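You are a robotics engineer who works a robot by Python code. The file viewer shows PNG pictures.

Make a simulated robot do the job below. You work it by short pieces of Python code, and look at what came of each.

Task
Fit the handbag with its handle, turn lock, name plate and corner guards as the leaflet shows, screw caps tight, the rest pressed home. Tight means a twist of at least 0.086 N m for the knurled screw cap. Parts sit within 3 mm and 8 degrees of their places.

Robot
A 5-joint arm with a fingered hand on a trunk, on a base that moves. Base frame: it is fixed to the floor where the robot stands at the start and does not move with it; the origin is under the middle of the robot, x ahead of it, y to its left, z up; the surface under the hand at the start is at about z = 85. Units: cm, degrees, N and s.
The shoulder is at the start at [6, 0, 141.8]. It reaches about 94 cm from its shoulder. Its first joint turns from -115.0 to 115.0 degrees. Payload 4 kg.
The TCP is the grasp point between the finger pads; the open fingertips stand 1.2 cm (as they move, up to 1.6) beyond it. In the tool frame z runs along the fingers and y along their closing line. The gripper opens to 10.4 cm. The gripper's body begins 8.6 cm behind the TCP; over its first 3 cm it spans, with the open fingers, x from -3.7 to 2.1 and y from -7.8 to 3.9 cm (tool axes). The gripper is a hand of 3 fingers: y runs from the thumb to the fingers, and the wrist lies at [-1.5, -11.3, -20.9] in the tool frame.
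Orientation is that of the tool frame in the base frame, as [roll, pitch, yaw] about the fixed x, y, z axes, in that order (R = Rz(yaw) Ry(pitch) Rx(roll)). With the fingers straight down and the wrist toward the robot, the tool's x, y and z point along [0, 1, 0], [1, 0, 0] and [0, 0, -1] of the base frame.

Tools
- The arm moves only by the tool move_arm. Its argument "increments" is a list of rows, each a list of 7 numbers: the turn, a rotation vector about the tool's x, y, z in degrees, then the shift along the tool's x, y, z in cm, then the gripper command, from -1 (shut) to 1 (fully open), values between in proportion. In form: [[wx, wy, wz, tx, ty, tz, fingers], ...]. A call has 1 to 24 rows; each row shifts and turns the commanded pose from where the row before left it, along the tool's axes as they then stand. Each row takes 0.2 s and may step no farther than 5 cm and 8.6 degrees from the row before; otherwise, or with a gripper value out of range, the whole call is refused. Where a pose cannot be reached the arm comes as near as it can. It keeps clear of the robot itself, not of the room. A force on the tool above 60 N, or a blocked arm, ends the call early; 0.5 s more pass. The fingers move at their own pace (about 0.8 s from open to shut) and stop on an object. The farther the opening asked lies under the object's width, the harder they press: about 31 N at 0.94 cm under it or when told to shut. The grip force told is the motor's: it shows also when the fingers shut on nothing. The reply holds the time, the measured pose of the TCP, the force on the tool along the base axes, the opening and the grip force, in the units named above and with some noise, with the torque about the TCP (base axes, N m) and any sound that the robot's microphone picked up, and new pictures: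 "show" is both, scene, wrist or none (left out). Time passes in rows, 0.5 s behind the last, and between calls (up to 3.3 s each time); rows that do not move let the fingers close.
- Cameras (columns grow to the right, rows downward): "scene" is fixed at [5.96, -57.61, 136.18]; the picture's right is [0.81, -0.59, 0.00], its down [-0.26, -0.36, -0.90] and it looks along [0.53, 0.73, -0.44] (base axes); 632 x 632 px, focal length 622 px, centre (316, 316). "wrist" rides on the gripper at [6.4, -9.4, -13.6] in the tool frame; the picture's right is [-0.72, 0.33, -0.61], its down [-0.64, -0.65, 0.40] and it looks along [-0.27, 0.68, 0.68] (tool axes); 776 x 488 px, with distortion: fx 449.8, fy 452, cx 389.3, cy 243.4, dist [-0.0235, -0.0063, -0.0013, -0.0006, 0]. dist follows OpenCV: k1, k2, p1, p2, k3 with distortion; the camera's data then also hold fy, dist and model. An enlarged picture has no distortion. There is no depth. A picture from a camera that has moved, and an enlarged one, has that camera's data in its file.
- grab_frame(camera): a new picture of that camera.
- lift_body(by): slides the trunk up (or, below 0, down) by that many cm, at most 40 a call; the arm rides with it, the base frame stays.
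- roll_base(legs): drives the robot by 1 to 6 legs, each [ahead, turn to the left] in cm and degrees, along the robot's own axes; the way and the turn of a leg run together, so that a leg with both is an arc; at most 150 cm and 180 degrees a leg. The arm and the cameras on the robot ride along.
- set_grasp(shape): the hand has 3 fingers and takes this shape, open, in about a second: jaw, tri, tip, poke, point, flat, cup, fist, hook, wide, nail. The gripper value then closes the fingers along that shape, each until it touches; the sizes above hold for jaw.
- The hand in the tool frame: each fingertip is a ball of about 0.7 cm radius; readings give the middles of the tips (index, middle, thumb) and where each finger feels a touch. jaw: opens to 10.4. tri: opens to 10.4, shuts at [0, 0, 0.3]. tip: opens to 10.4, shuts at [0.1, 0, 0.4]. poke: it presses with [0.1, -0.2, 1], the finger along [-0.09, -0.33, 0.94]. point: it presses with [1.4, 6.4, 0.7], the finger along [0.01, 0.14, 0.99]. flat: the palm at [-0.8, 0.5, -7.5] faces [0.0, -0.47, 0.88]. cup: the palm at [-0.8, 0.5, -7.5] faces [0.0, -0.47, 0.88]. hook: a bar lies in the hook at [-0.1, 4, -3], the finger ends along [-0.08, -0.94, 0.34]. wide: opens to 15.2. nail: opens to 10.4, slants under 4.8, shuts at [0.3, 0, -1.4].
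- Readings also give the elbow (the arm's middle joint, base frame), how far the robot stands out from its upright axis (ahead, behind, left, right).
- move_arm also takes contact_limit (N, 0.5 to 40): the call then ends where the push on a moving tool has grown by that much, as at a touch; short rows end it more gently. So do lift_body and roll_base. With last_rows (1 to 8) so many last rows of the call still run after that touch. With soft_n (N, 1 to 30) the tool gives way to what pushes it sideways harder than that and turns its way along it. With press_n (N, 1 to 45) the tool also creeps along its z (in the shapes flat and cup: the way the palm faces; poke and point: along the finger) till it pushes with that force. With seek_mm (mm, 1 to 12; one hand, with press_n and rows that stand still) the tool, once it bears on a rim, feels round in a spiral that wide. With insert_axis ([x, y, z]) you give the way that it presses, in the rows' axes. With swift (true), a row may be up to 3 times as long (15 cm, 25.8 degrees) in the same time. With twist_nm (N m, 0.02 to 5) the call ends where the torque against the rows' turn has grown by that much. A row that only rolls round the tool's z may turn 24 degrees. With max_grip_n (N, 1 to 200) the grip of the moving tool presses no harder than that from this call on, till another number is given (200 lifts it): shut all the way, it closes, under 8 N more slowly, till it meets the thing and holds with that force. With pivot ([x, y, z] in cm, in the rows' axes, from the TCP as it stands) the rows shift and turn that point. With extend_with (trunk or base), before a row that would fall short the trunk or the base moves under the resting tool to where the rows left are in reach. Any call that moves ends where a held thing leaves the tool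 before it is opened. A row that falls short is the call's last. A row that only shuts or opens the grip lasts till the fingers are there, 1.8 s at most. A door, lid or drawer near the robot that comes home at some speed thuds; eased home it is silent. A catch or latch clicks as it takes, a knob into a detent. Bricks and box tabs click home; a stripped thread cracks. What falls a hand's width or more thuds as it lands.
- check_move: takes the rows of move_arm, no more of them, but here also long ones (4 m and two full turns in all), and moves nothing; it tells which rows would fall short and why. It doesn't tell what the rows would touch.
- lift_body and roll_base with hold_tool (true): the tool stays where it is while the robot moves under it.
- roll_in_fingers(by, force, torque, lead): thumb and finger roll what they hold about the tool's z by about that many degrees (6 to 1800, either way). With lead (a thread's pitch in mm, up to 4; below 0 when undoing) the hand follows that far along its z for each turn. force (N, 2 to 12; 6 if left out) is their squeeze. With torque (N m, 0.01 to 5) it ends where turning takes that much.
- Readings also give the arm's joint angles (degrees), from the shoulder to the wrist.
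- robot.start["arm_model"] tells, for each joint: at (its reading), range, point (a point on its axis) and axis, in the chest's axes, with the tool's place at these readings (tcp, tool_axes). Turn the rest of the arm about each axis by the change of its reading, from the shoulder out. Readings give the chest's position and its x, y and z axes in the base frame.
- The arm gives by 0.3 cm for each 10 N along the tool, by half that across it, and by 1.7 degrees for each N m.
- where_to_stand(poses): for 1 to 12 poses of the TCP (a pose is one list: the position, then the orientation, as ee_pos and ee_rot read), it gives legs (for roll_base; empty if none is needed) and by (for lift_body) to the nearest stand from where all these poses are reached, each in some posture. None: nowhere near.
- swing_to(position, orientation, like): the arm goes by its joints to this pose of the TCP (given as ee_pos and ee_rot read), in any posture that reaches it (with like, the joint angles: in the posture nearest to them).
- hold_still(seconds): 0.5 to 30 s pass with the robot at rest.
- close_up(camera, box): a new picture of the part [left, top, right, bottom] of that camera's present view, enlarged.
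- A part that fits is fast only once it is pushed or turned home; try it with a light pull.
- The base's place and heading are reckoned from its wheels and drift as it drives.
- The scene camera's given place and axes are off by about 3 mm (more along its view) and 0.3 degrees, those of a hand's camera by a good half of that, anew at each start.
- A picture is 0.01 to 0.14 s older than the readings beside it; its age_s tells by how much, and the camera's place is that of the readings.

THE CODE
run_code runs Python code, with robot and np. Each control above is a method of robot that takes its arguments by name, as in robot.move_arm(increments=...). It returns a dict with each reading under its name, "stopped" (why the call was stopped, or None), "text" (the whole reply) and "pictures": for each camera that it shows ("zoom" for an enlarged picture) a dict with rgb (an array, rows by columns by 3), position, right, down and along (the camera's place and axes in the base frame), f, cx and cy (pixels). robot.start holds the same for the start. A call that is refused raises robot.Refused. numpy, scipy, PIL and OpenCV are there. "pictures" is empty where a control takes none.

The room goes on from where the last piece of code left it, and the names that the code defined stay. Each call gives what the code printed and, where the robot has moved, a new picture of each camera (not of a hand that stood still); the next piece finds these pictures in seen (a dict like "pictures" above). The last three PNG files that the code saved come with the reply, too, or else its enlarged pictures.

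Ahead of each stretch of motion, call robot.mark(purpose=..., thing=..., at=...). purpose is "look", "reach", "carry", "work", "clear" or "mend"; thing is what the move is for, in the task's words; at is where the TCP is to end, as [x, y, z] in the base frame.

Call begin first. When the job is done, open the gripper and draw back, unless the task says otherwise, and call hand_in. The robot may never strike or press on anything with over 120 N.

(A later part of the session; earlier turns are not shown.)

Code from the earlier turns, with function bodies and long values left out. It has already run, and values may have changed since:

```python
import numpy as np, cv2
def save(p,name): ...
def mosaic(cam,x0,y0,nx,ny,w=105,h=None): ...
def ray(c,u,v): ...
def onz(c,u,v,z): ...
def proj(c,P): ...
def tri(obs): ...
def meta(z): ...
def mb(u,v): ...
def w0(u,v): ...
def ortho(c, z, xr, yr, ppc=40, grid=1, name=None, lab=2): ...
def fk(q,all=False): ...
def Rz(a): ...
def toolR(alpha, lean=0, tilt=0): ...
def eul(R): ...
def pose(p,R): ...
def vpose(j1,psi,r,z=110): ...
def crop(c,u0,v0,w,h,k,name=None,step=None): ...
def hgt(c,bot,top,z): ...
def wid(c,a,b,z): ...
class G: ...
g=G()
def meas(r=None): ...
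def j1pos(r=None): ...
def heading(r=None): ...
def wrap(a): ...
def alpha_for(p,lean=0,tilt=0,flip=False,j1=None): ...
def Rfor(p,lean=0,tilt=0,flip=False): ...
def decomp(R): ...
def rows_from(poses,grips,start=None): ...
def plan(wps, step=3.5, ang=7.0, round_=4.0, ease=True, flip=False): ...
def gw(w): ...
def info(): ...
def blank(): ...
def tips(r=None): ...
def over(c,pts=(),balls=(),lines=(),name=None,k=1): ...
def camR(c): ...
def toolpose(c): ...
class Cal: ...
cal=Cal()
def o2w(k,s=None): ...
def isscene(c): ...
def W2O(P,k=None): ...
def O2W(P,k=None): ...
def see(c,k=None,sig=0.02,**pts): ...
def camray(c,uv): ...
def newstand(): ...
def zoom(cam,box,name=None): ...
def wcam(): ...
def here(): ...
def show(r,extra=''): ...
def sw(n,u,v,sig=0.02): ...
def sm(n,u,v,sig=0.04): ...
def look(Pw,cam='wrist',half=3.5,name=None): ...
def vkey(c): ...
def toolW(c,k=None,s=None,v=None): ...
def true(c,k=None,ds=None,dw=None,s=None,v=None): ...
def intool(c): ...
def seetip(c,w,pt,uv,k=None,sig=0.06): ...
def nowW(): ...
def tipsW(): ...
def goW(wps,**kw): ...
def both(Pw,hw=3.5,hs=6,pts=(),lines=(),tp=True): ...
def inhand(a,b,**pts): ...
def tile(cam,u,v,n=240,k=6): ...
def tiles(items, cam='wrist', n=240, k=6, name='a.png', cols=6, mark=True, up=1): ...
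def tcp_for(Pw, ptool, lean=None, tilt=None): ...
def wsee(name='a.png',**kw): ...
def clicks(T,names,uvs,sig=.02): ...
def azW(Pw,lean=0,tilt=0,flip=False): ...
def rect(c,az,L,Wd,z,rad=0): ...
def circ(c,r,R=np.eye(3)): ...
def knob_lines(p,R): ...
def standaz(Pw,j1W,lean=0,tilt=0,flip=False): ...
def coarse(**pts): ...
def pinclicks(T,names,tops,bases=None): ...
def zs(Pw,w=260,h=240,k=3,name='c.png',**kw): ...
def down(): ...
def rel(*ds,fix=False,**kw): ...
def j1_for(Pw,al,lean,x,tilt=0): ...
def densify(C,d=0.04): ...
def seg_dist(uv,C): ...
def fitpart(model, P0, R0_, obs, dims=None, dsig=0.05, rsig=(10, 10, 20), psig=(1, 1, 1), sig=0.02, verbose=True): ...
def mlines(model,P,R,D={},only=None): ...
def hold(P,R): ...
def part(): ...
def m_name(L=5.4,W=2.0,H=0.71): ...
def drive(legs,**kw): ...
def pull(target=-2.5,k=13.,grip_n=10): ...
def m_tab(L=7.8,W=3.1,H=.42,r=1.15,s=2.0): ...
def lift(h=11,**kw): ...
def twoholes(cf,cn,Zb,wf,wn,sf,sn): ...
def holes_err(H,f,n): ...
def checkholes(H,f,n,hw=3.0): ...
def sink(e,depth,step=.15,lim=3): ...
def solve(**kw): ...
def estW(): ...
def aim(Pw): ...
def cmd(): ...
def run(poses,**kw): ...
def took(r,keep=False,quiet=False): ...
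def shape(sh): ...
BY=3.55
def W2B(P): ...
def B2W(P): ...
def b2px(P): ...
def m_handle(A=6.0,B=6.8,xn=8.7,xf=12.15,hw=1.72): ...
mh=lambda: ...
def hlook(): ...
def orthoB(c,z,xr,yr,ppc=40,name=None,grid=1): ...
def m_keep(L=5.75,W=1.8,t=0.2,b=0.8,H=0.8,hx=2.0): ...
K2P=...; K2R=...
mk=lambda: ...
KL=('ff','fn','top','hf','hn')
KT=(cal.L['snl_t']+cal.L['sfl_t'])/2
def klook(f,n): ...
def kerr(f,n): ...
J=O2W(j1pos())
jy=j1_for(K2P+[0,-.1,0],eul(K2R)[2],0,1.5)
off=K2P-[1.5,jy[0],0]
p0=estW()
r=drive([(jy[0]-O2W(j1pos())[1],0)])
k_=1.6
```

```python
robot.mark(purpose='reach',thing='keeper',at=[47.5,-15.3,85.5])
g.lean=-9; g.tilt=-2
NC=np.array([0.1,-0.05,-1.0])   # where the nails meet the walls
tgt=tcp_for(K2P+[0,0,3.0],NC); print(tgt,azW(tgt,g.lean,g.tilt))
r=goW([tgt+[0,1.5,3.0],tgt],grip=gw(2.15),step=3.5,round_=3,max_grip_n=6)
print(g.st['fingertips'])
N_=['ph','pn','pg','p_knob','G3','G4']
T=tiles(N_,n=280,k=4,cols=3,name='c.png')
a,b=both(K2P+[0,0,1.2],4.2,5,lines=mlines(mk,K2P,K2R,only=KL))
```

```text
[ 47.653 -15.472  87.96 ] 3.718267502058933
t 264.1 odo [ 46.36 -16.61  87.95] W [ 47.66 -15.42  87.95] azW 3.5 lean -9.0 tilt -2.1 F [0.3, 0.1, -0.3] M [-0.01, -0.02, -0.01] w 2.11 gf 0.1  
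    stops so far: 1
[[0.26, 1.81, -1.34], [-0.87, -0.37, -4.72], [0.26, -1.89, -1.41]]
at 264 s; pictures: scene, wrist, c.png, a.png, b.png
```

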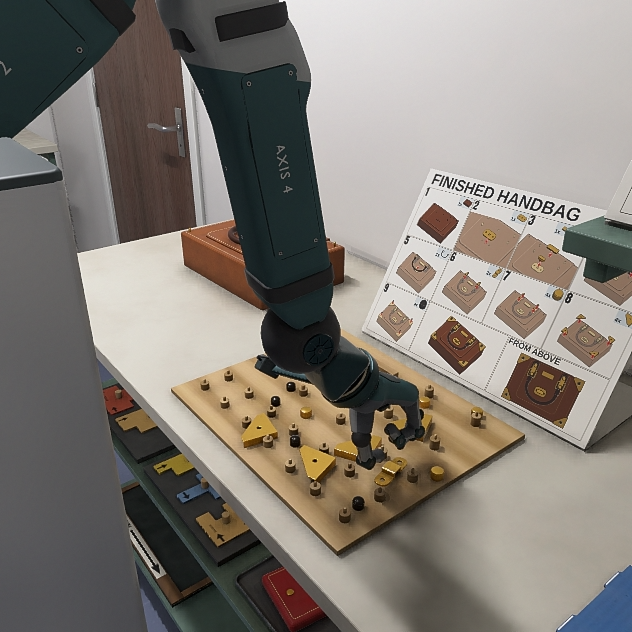

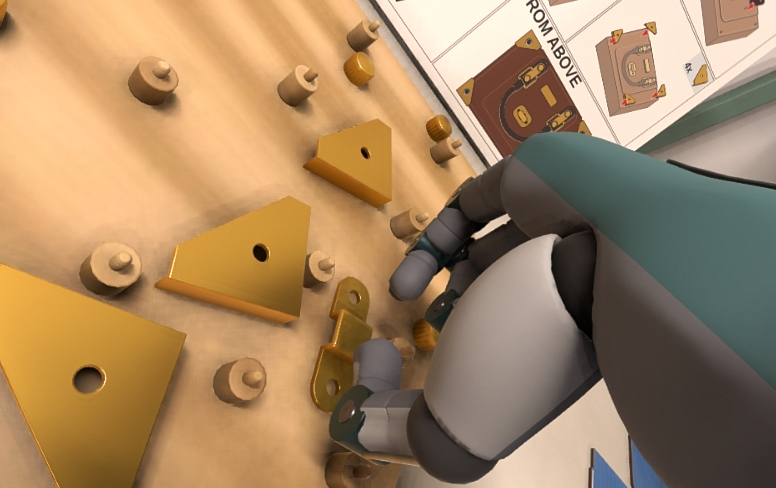

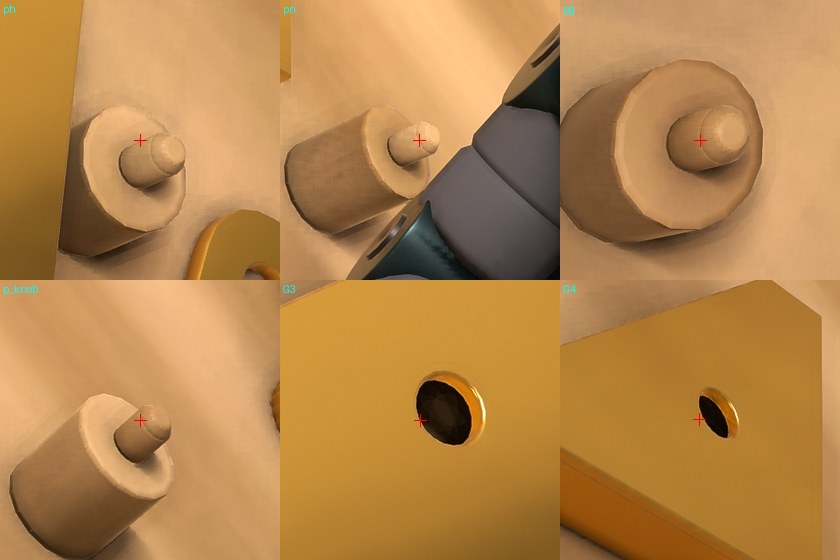

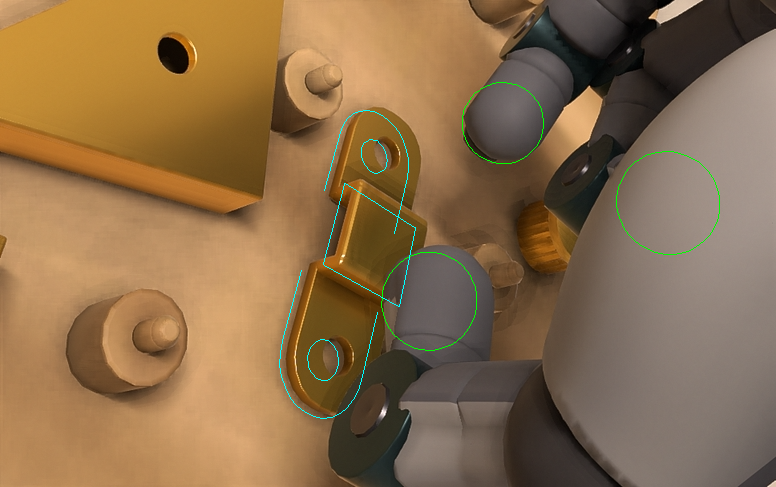

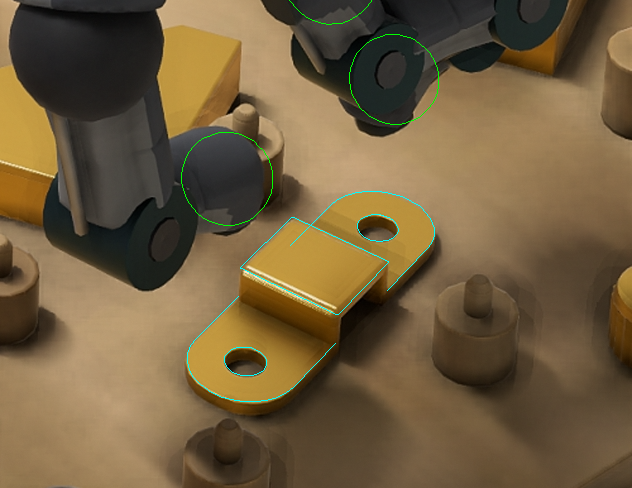

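```python
cal.L['K2n']=K2P+K2R@[-2,0,.2]; cal.L['K2f']=K2P+K2R@[2,0,.2]
for n in ('K2n','K2f'): cal.prior[n]=(cal.L[n].copy(),np.array([.03,.03,.02]))
clicks(T,N_,[None,(431,133),None,(157,415),(451,408),(719,412)],sig=.04); see(a,K2n=(335,357),K2f=(385,153)); solve(only=cal.k)
GV={'k15':[true(look(cal.L[n],'wrist',4.2)) for n in ('G2','G3','G4')]}
tgt=tcp_for(K2P+[0,0,.55],NC); d=tgt-estW(); print(d)
r=rel([d[0]*.6,d[1]*.6,-.6],[d[0]*.4,d[1]*.4,-.8],[0,0,d[2]+1.4+.45])
r=rel(*[[0,0,-.13]]*6,contact_limit=1.5)
print(g.st['fingertips'])
a,b=both(K2P+[0,0,.5],3.2,5,lines=mlines(mk,K2P,K2R,only=KL))
```

```text
rms cm 0.045 worst [(('G3', 15, 'W'), [-0.06, 0.04]), (('pn', 15, 'W'), [0.05, 0.02]), (('G4', 15, 'W'), [-0.04, 0.03])]
stand 15 [1.165 0.042 1.449] view [ 0.003  0.007 -0.145 -0.015 -0.001 -0.004]
[ 0.119 -0.095 -2.291]
t 265.1 odo [ 46.45 -16.63  85.89] W [ 47.62 -15.4   85.89] azW 3.6 lean -9.0 tilt -1.9 F [0.9, -0.1, 0.2] M [0.02, 0.0, 0.0] w 2.11 gf 0.0  
    stops so far: 1
t 266.9 odo [ 46.6  -16.8   85.49] W [ 47.77 -15.57  85.49] azW 3.5 lean -9.0 tilt -2.0 F [0.8, 0.4, 0.2] M [0.02, -0.03, -0.02] w 2.12 gf 0.0 STOP: stopped in row 6: the force on the tool changed by as much as was asked; the commanded pose now lies on the row's line, as far along as the tool got 
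    touch: [[0.55, 1.44, -0.64], -, -]
    stops so far: 1
    stopped in row 6: the force on the tool changed by as much as was asked; the commanded pose now lies on the row's line, as far along as the tool got
[[0.26, 1.81, -1.34], [-0.87, -0.37, -4.72], [0.26, -1.89, -1.41]]
at 267 s; pictures: scene, wrist, a.png, b.png
```

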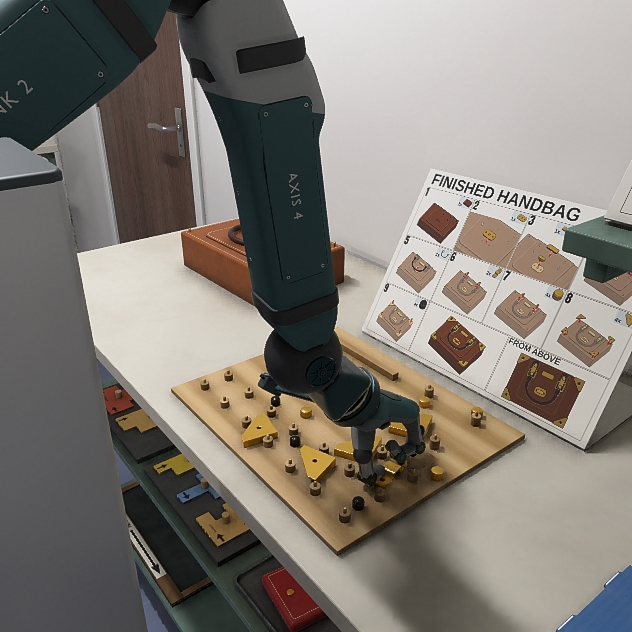

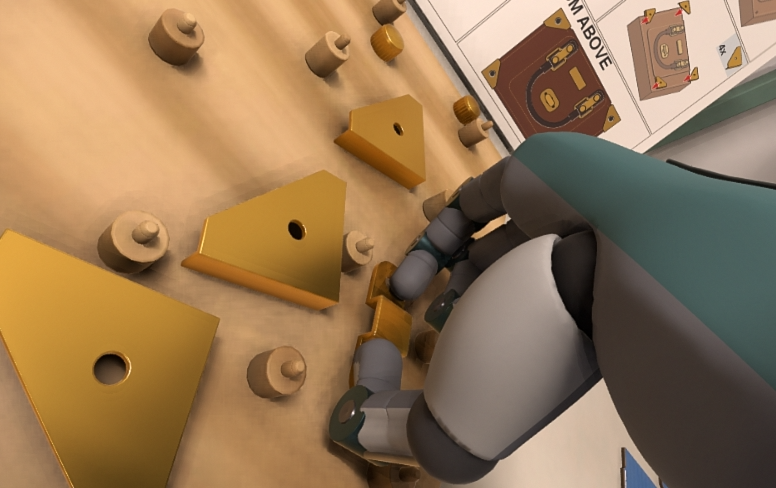

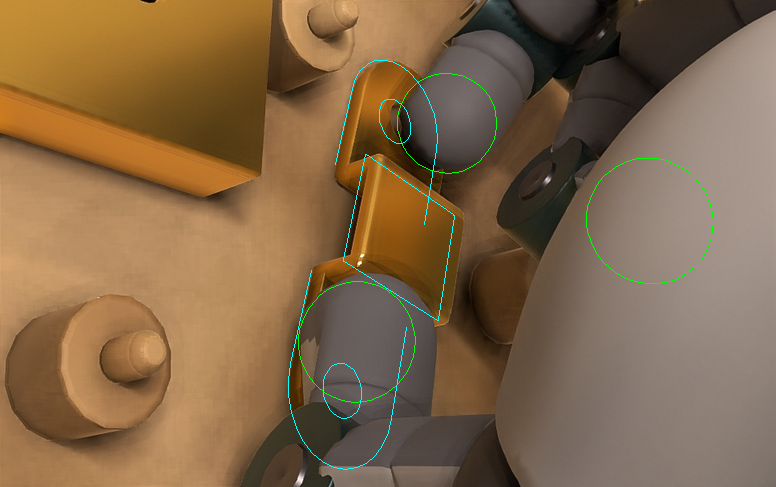

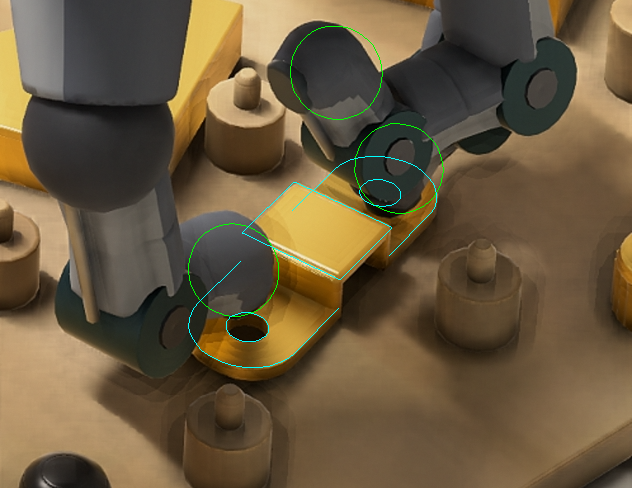

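```python
r=rel([0,0,-0.1],[0,0,0],[0,0,0],grip=[g.grip,-1,-1],max_grip_n=6)
print(g.st['fingertips'])
a,b=both(K2P+[0,0,.5],3.2,5,lines=mlines(mk,K2P,K2R,only=KL),tp=False)
```

```text
t 268.0 odo [ 46.52 -16.71  85.43] W [ 47.69 -15.49  85.43] azW 3.6 lean -9.0 tilt -2.0 F [-0.4, -0.3, 1.3] M [0.02, -0.02, -0.01] w 1.44 gf 5.9  
    mean force: [-0.09, -0.08, 2.05]
    touch: [[0.14, 0.79, -0.93], -, [0.47, -0.99, -1.2]]
    stops so far: 1
[[0.28, 1.34, -1.33], [-0.98, -0.44, -4.99], [0.26, -1.51, -1.48]]
at 268 s; pictures: scene, wrist, a.png, b.png
```

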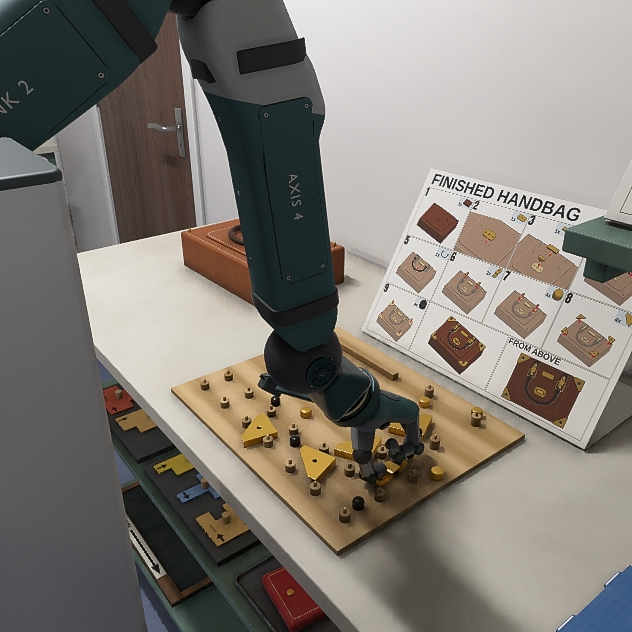

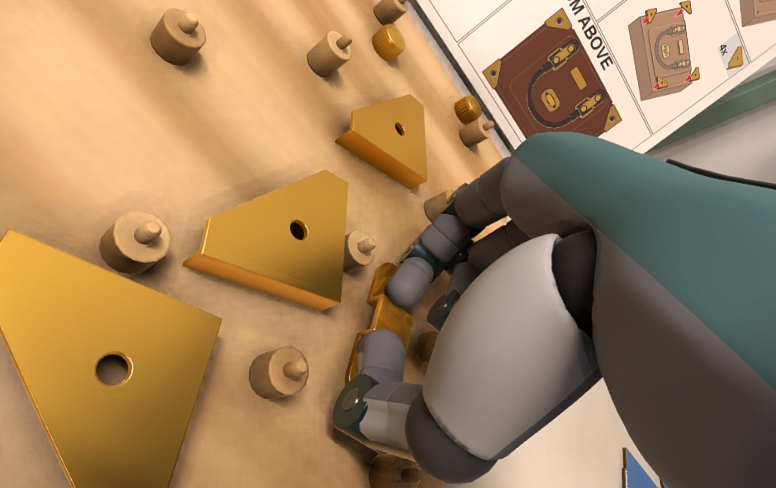

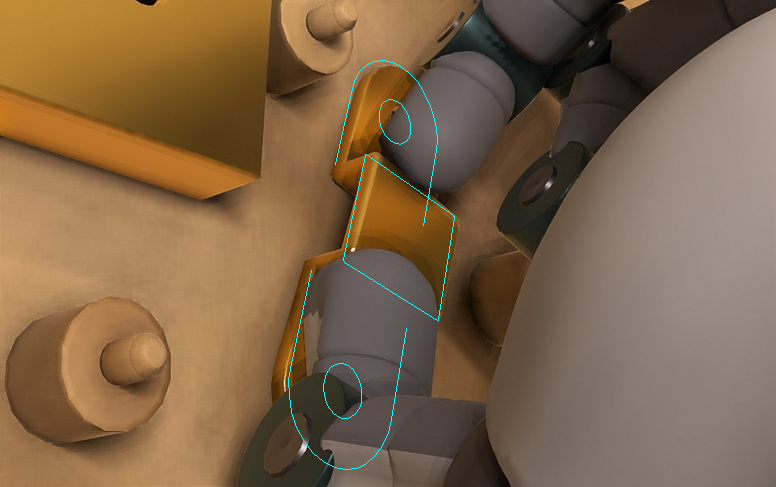

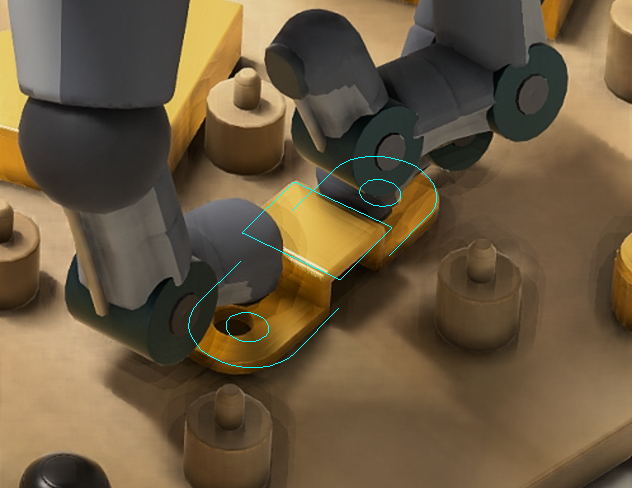

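```python
robot.mark(purpose='carry',thing='keeper',at=[74.9,42.1,93.6])
r=rel([0,0,.25],[0,0,.4],[0,0,.55],grip=-1,max_grip_n=6)
print(g.st['fingertips'])
a,b=both(K2P+[0,0,1.5],3.2,5,lines=mlines(mk,K2P+[0,0,1.05],K2R,only=KL),tp=False)
```

```text
t 269.1 odo [ 46.68 -16.55  86.67] W [ 47.84 -15.32  86.67] azW 3.6 lean -9.0 tilt -2.1 F [-0.6, -0.2, 0.4] M [-0.03, 0.0, 0.02] w 1.10 gf 2.9  
    touch: [[-0.11, 0.7, -0.76], -, [-0.15, -1.06, -0.7]]
    stops so far: 1
[[0.36, 1.23, -1.35], [-0.88, -0.3, -5.58], [0.32, -1.51, -1.52]]
at 269 s; pictures: scene, wrist, a.png, b.png
```

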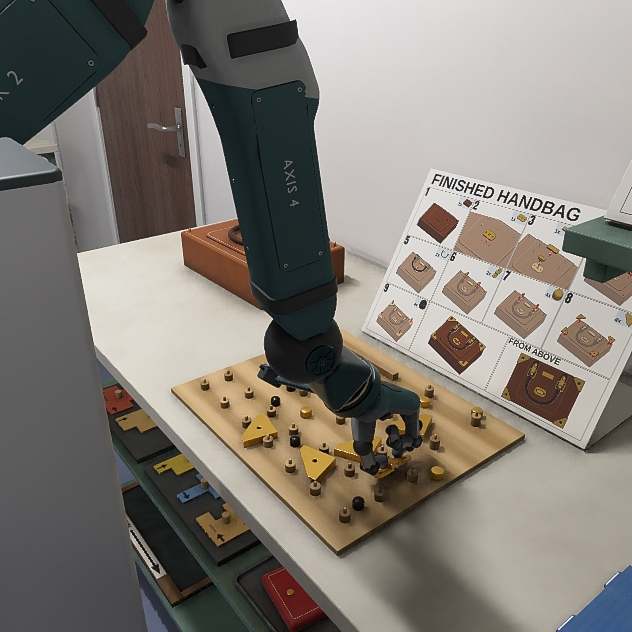

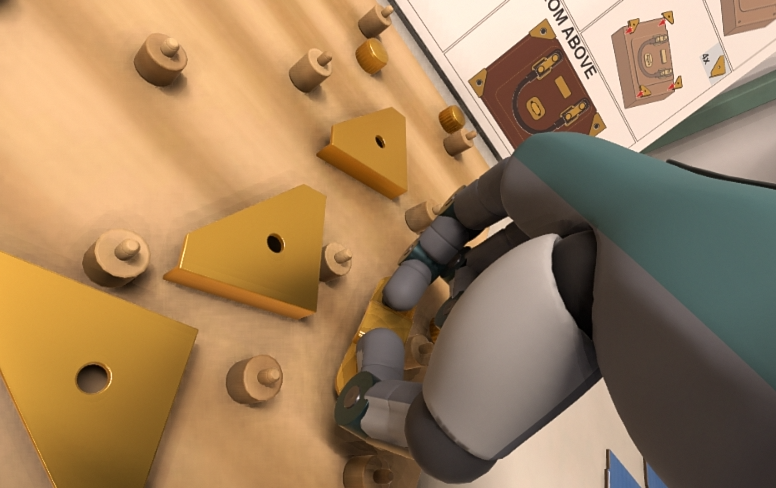

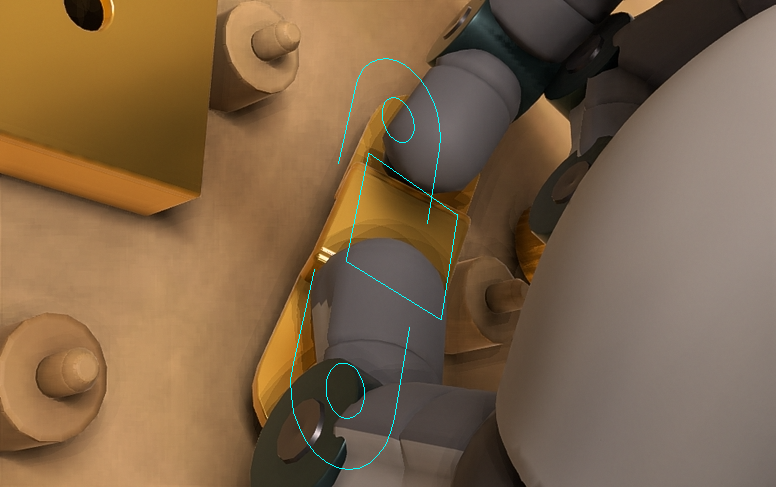

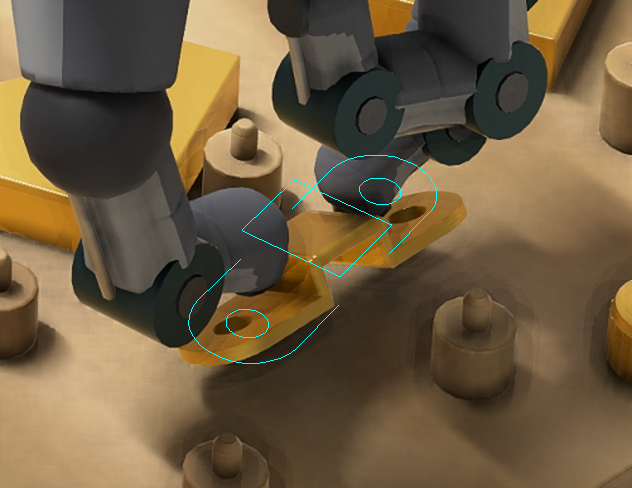

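```python
robot.mark(purpose='mend',thing='keeper',at=[47.6,-15.3,85.5])
p,R=nowW(); C=p+R@NC; A,_=o2w(cal.k); poses=[]
C0_=cmd()[0]+cmd()[1]@NC
for dz,le,ti in ((-.1,-6.5,-2),(-.25,-3,-2),(-.45,0,-2),(-.7,0,-2),(-.85,0,-2)):
    c=C0_+[0,0,dz]; q=c.copy()
    for i in range(3): q=c-Rfor(q,le,ti)@NC
    poses.append((q,Rfor(q,le,ti)))
g.lean=0
r=run(poses,grip=-1,max_grip_n=6)
print(g.st['fingertips'])
a,b=both(K2P+[0,0,.5],3.2,5,tp=False)
```

```text
t 270.4 odo [ 46.45 -16.42  85.78] W [ 47.61 -15.19  85.78] azW -8.6 lean 0.0 tilt -1.9 F [-0.8, -0.5, 2.4] M [0.01, 0.03, 0.0] w 1.07 gf 3.0  
    touch: [[0.09, 0.7, -0.86], -, [0.01, -1.0, -0.87]]
    stops so far: 1
[[0.36, 1.23, -1.35], [-0.88, -0.3, -5.46], [0.32, -1.51, -1.52]]
at 270 s; pictures: scene, wrist, a.png, b.png
```

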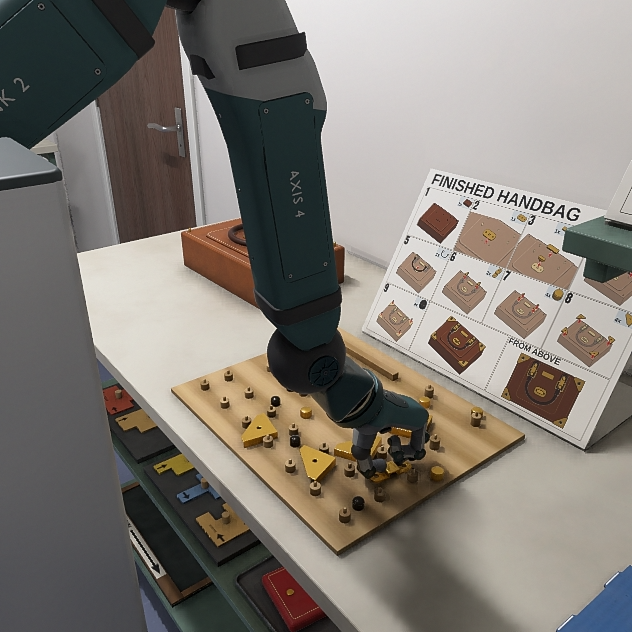

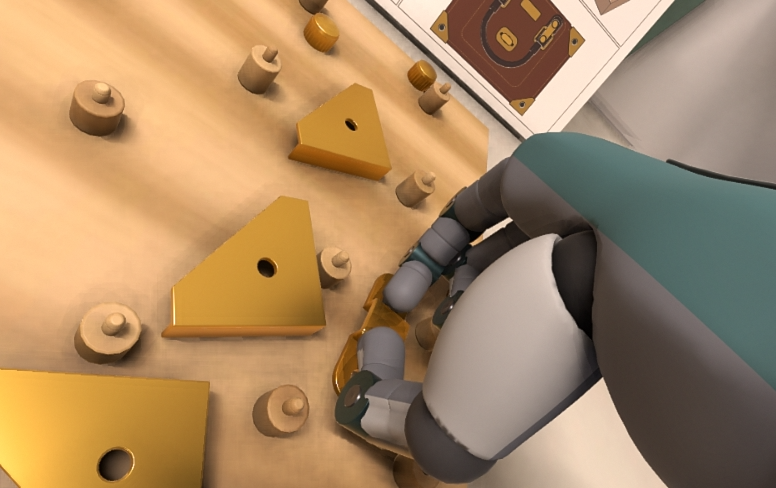

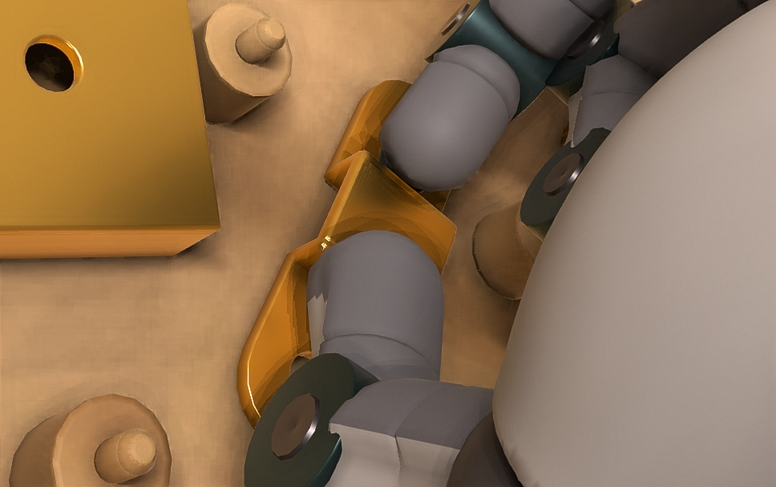

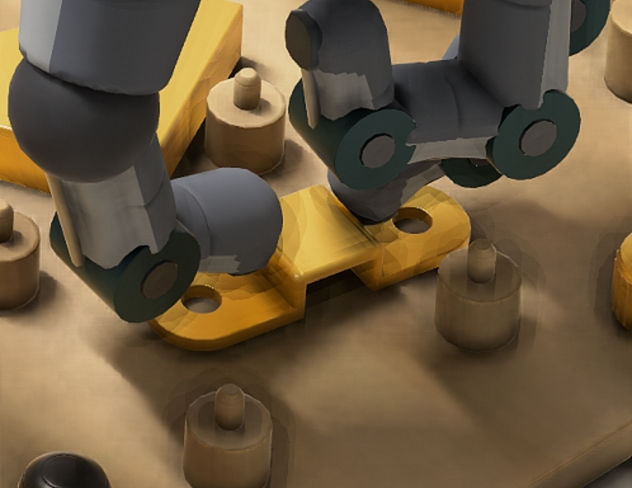

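```python
g.tilt=-2
r=rel([0,0,0],[0,0,0],[0,0,-.1],[0,0,-.1],grip=gw(2.0))
r=rel(*[[0,0,-.1]]*3,contact_limit=1.5)
print(g.st['fingertips'])
a,b=both(K2P+[0,0,.5],3.2,5,tp=False)
```

```text
t 272.2 odo [ 46.39 -16.51  85.48] W [ 47.56 -15.29  85.48] azW -8.6 lean -0.0 tilt -1.8 F [-0.9, 1.1, -0.1] M [-0.02, 0.02, 0.02] w 1.95 gf 0.1  
    stops so far: 1
t 273.4 odo [ 46.57 -16.54  85.2 ] W [ 47.74 -15.31  85.2 ] azW -8.8 lean 0.1 tilt -2.0 F [0.4, 0.9, 0.2] M [0.04, 0.02, -0.01] w 1.96 gf 0.0 STOP: stopped in row 3: the force on the tool changed by as much as was asked; the commanded pose now lies on the row's line, as far along as the tool got 
    touch: [-, -, [0.17, -1.84, -0.69]]
    stops so far: 1
    stopped in row 3: the force on the tool changed by as much as was asked; the commanded pose now lies on the row's line, as far along as the tool got
[[0.33, 1.77, -1.24], [-1.03, -0.34, -4.68], [0.31, -1.83, -1.45]]
at 273 s; pictures: scene, wrist, a.png, b.png
```

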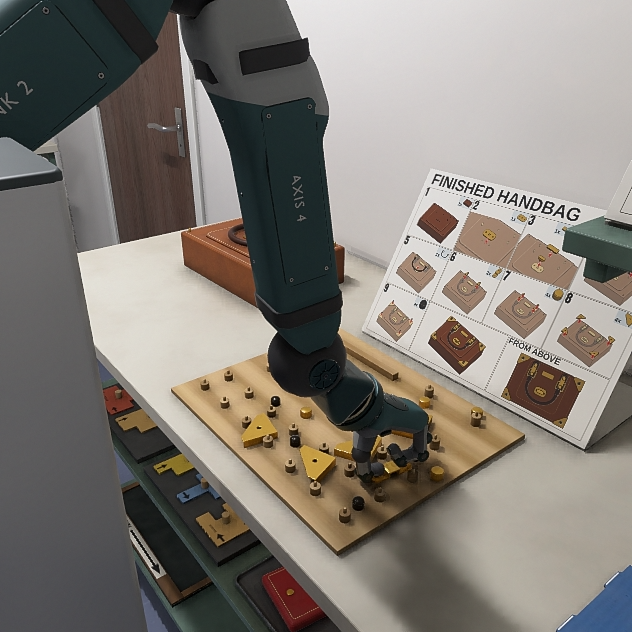

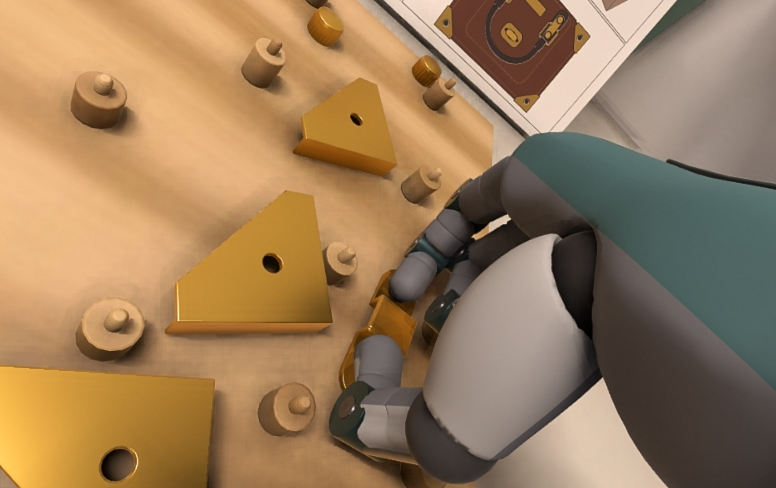

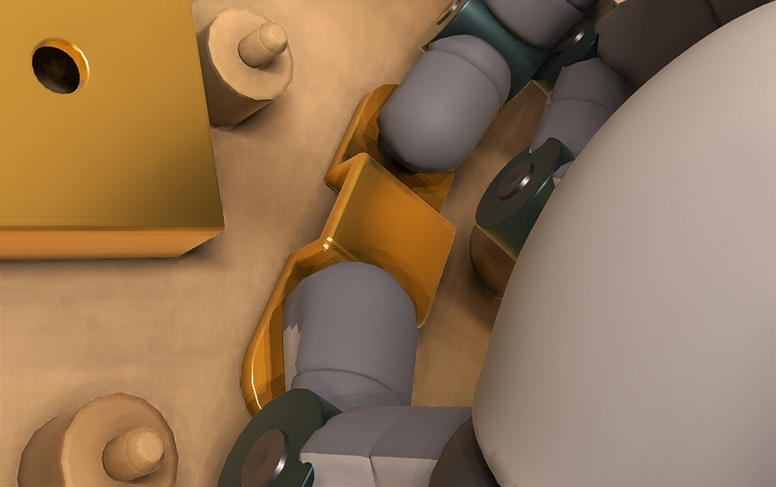

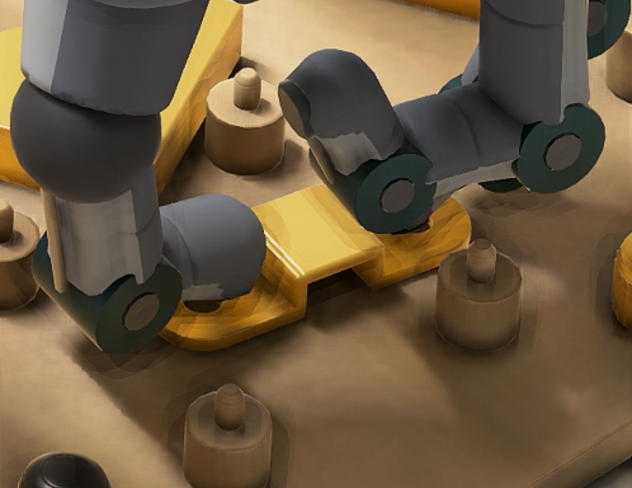

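```python
robot.mark(purpose='reach',thing='keeper',at=[47.6,-15.3,85.3])
r=rel([0,0,-0.05],[0,0,0],[0,0,0],grip=[g.grip,-1,-1],max_grip_n=6)
print(g.st['fingertips'])
robot.mark(purpose='carry',thing='keeper',at=[74.9,42.1,93.6])
r=rel([0,0,.25],[0,0,.4],[0,0,.6],grip=-1,max_grip_n=6)
print(g.st['fingertips'])
a,b=both(K2P+[0,0,1.5],3.2,5,tp=False)
```

```text
t 274.5 odo [ 46.56 -16.55  85.17] W [ 47.73 -15.32  85.17] azW -8.8 lean 0.1 tilt -2.0 F [-0.7, -0.8, 1.6] M [-0.01, 0.0, 0.01] w 1.32 gf 6.1  
    mean force: [-0.15, -0.01, 1.56]
    touch: [[0.22, 0.85, -1.17], -, [0.14, -0.94, -1.09]]
    stops so far: 1
[[0.24, 1.29, -1.42], [-0.77, -0.41, -4.99], [0.36, -1.47, -1.54]]
t 275.5 odo [ 46.59 -16.51  86.55] W [ 47.76 -15.28  86.55] azW -8.6 lean -0.0 tilt -1.8 F [0.5, 0.8, 0.2] M [0.0, 0.01, 0.01] w 1.25 gf 6.4  
    touch: [[0.11, 0.81, -0.97], -, [0.03, -0.89, -1.12]]
    stops so far: 1
[[0.24, 1.29, -1.42], [-0.82, -0.4, -5.76], [0.36, -1.47, -1.54]]
at 276 s; pictures: scene, wrist, a.png, b.png
```

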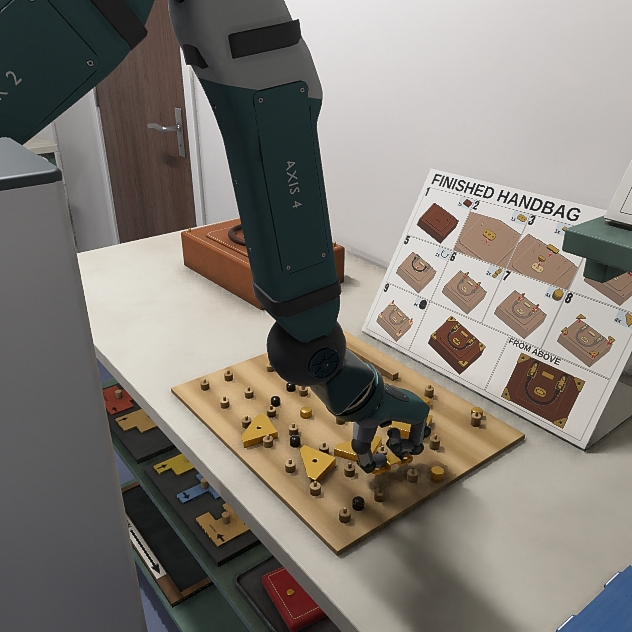

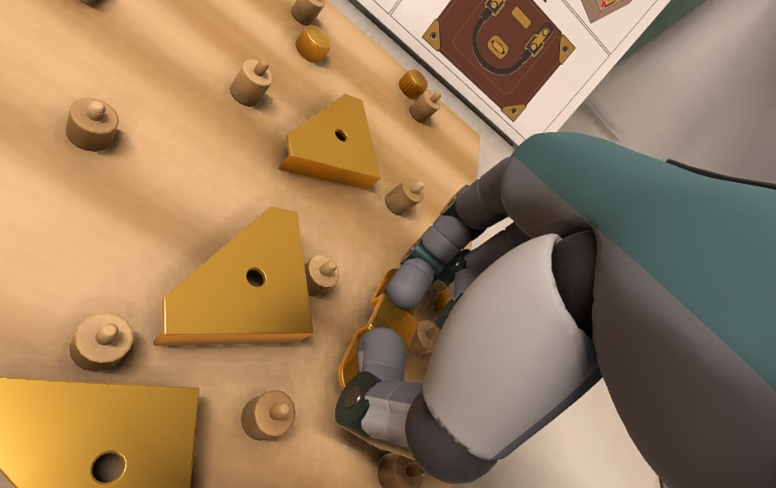

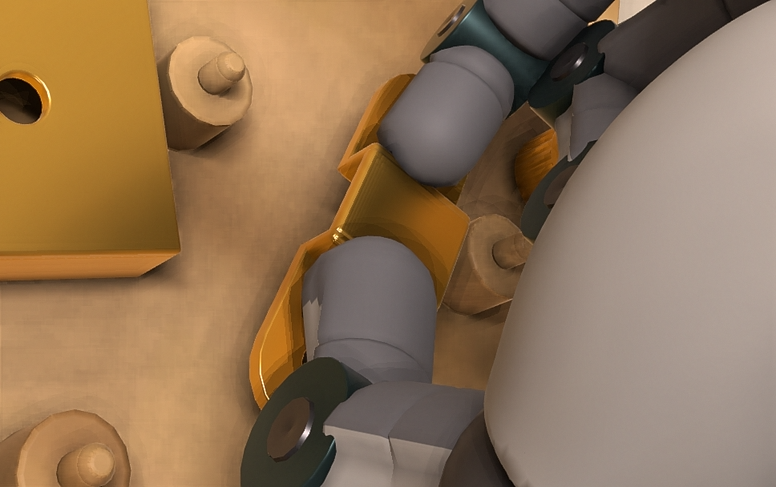

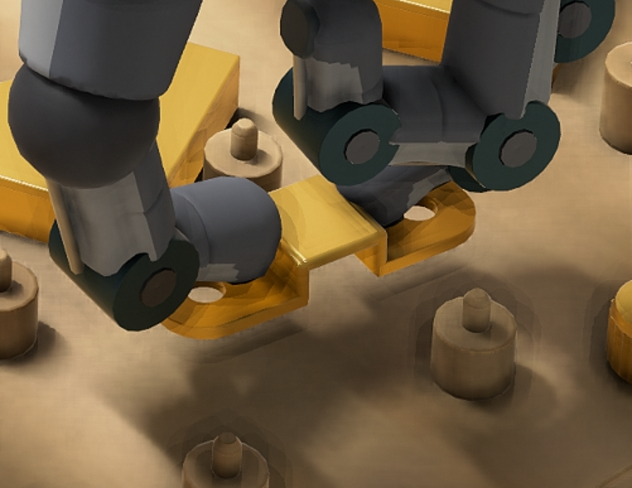

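```python
p0=estW()
r=goW([p0+[0,0,3.5],[55,-9,97.5]],grip=-1,step=3.2,round_=2.5,max_grip_n=6.5)
p,R=nowW(); P_=p+R@[0.05,-0.05,-0.5]; R_=Rz(decomp(R)[0]-2)
Za=look(P_,'wrist',2.7); Zb=look(P_,'scene',4.2)
L=mlines(mk,P_,R_,only=KL); over(true(Za),lines=L,name='a.png'); over(true(Zb),lines=L,name='b.png',k=1.5)
```

```text
t 277.3 odo [ 54.02 -10.47  97.58] W [55.03 -9.06 97.58] azW -0.8 lean -0.0 tilt -2.0 F [-0.7, 0.1, 0.1] M [-0.04, 0.01, 0.0] w 1.25 gf 6.8  
    touch: [[0.05, 0.78, -0.96], -, [0.16, -0.96, -1.11]]
    stops so far: 1
at 277 s; pictures: scene, wrist, a.png, b.png
```

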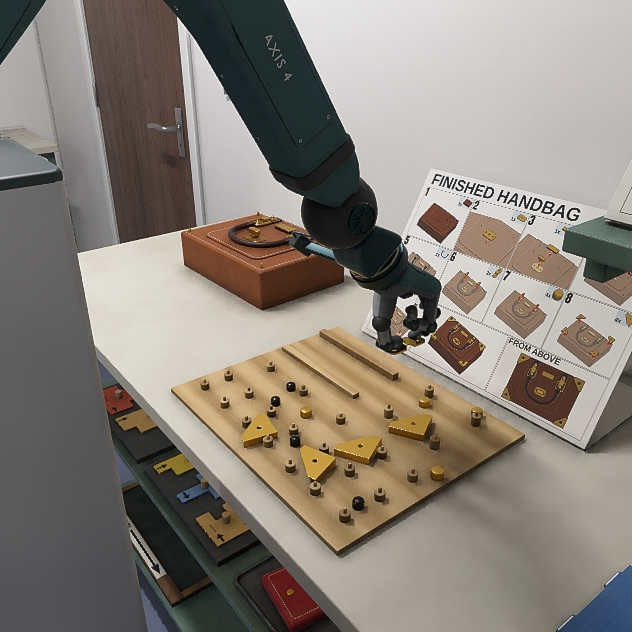

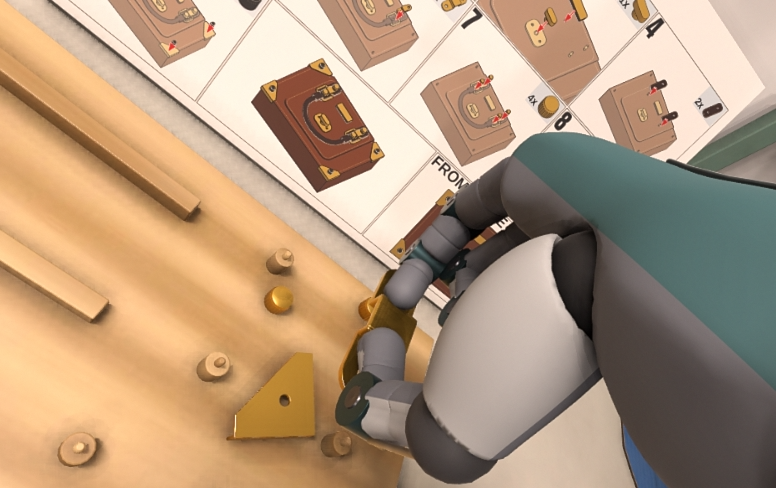

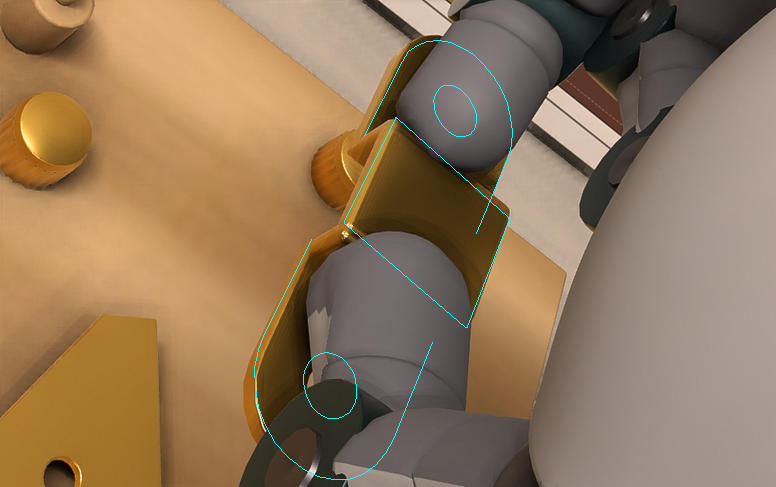

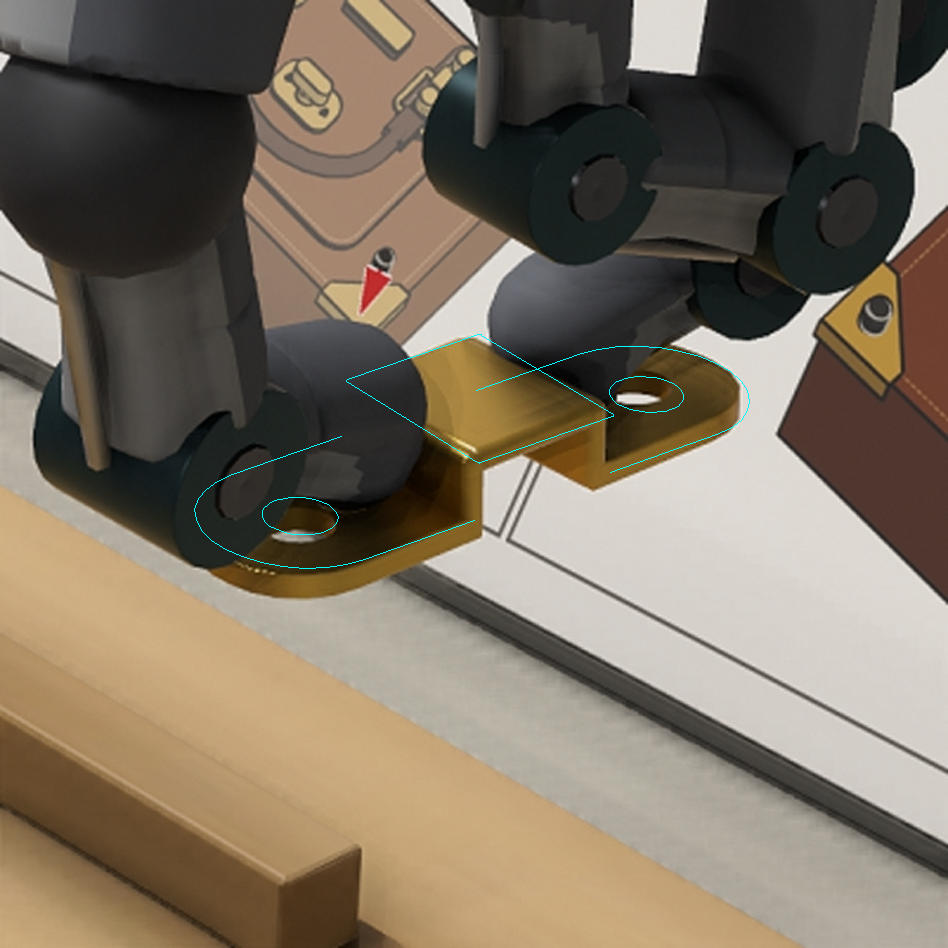

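```python
a=true(Za); s=true(crop(Zb,0,0,632,632,1.5))
obs=[(s,'cn',[(302,523)]),(s,'cf',[(638,385)]),(s,'fn',[(420,539),(340,570),(260,573)]),(s,'ff',[(680,437),(735,405),(720,368)]),(s,'top',[(545,431),(440,438),(440,349)]),
     (a,'top',[(372,170),(492,265),(498,198)]),(a,'fn',[(285,295),(256,385)]),(a,'ff',[(385,85)])]
P_,R_,_=fitpart(mk,P_,R_,obs,rsig=(5,3,3),psig=(.3,.3,.3))
hold(P_,R_); dyaw=decomp(nowW()[1])[0]-eul(R_)[2]-0.7
jy=j1_for(B2W([6.29,-6.8,93.6]),BY+dyaw,0,0.0,tilt=-1); print(dyaw,jy,O2W(j1pos()))
r=drive([(jy[0]-O2W(j1pos())[1]-0.3,0)])
over(true(g.cam),pts=[cal.L[n+'_t'] for n in ('cfl','cnl','cnr','cfr','snl','sfl','snr','sfr','pl','pr')],name='a.png',k=1.6)
```

```text
fit P [54.919 -8.985 98.065] rpy [-2.58  -1.035 -0.669] {} rms 0.027 max 0.062 sd [0.018 0.014 0.01  0.882 0.291 0.302]
in hand [ 0.048 -0.083 -0.519] part rpy now [-2.58  -1.035 -0.669] tool az -0.8
-0.877955324737653 (37.0, np.float64(63.3), np.float64(114.3)) [  0.769  -9.859 119.73 ]
t 280.1 odo [54.78 36.29 97.64] W [54.61 37.71 97.64] azW -0.6 lean 0.0 tilt -2.2 F [0.3, -0.2, -0.1] M [0.0, -0.01, -0.01] w 1.25 gf 6.5  
    touch: [[0.15, 0.83, -1.0], -, [0.13, -0.93, -1.0]]
    stops so far: 1
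   J1 W [  0.161  36.862 119.854] base W [ 0.273 30.862] heading W 91.07
at 280 s; pictures: scene, wrist, a.png
```

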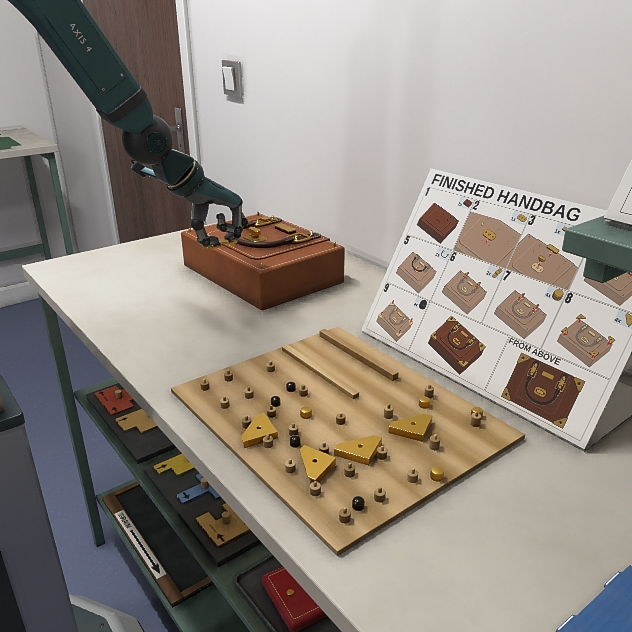

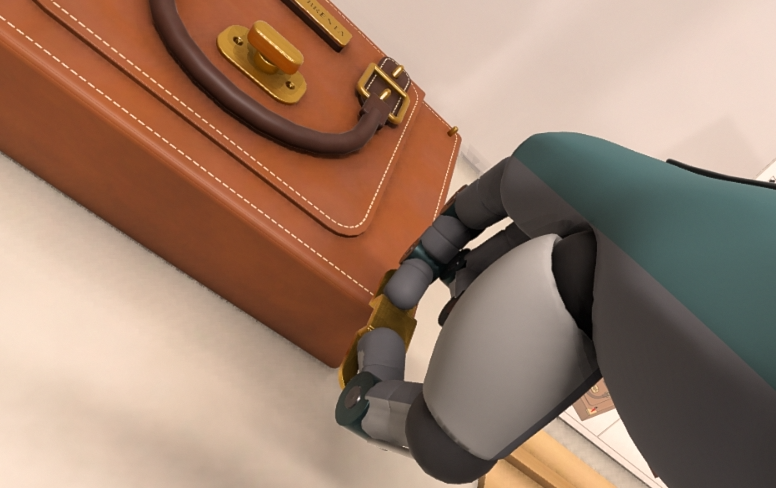

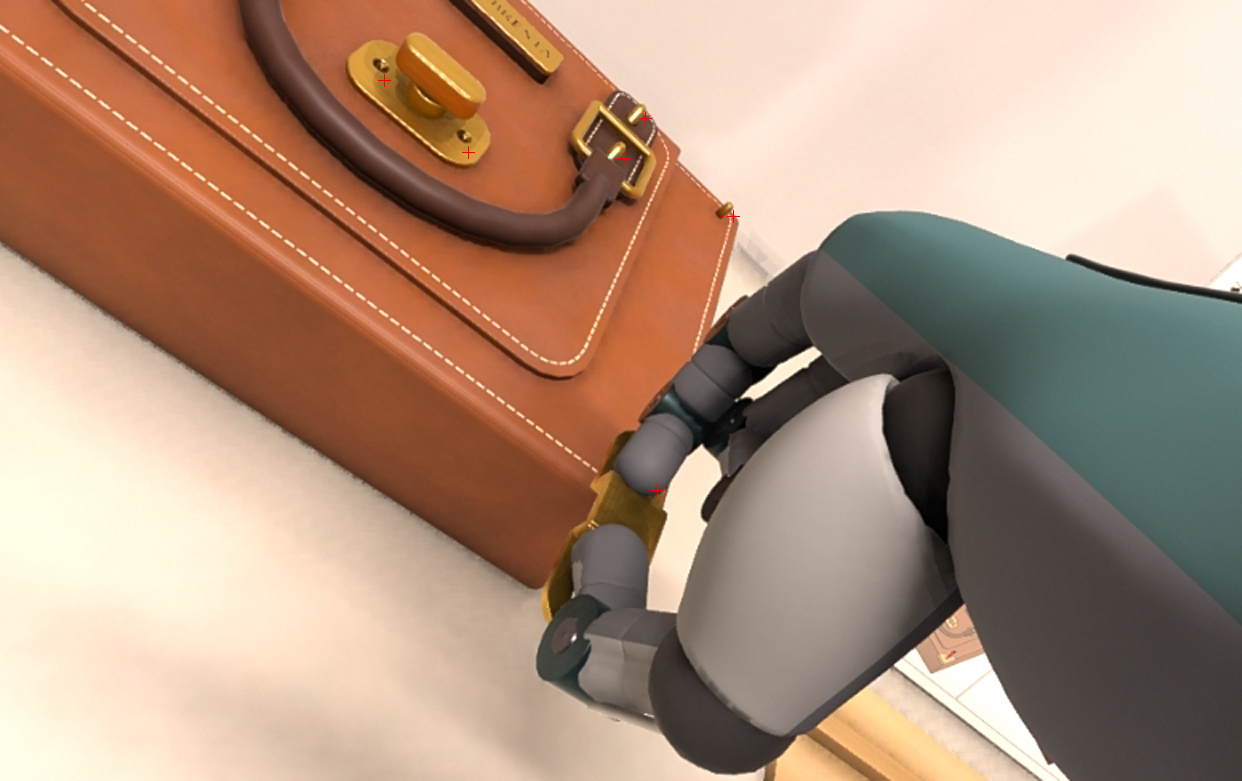

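```python
coarse(pl_t=(383/k_,65/k_),pr_t=(466/k_,135/k_),snr_t=(621/k_,147/k_),sfr_t=(642/k_,108/k_),cfr_t=(731/k_,205/k_))
KT=(cal.L['snr_t']+cal.L['sfr_t'])/2; g.tilt=-1
tgt=tcp_for(KT+[0,0,.5],g.Pt); print(KT,tgt,azW(tgt,0,-1),O2W(j1pos()))
r=goW([tgt+[-1,-.2,2.2],tgt],grip=-1,step=3.2,round_=2.5)
Za,Zb=klook('sfr','snr')
N_=['cfl','sfl','snl','pl']; T=tiles(N_,n=280,k=5,cols=6,name='c.png')
Za2=look(part()[0],'wrist',2.6); save(Za2,'a.png')
```

```text
rms cm 0.064 worst [(('pr_t', 16, 'W'), [-0.01, 0.09]), (('cfr_t', 16, 'W'), [-0.06, 0.03]), (('snr_t', 16, 'W'), [0.02, -0.06])]
stand 16 [-0.551 -0.41   1.451] view [-0.005 -0.004 -0.012 -0.001  0.001  0.002]
[74.896 42.086 94.861] [74.99  42.043 94.843] 3.1302659111067888 [ -0.373  36.409 119.854]
t 282.5 odo [75.75 40.61 94.79] W [74.93 42.1  94.79] azW 3.1 lean -0.0 tilt -0.8 F [-0.6, 0.3, -0.2] M [0.01, -0.03, 0.0] w 1.25 gf 6.5  
    touch: [[0.02, 0.82, -1.01], -, [0.11, -0.86, -1.03]]
    stops so far: 1
keeper [74.86  42.124 95.33 ] [-2.609  0.167  3.325]
at 283 s; pictures: scene, wrist, b.png, c.png, a.png
```

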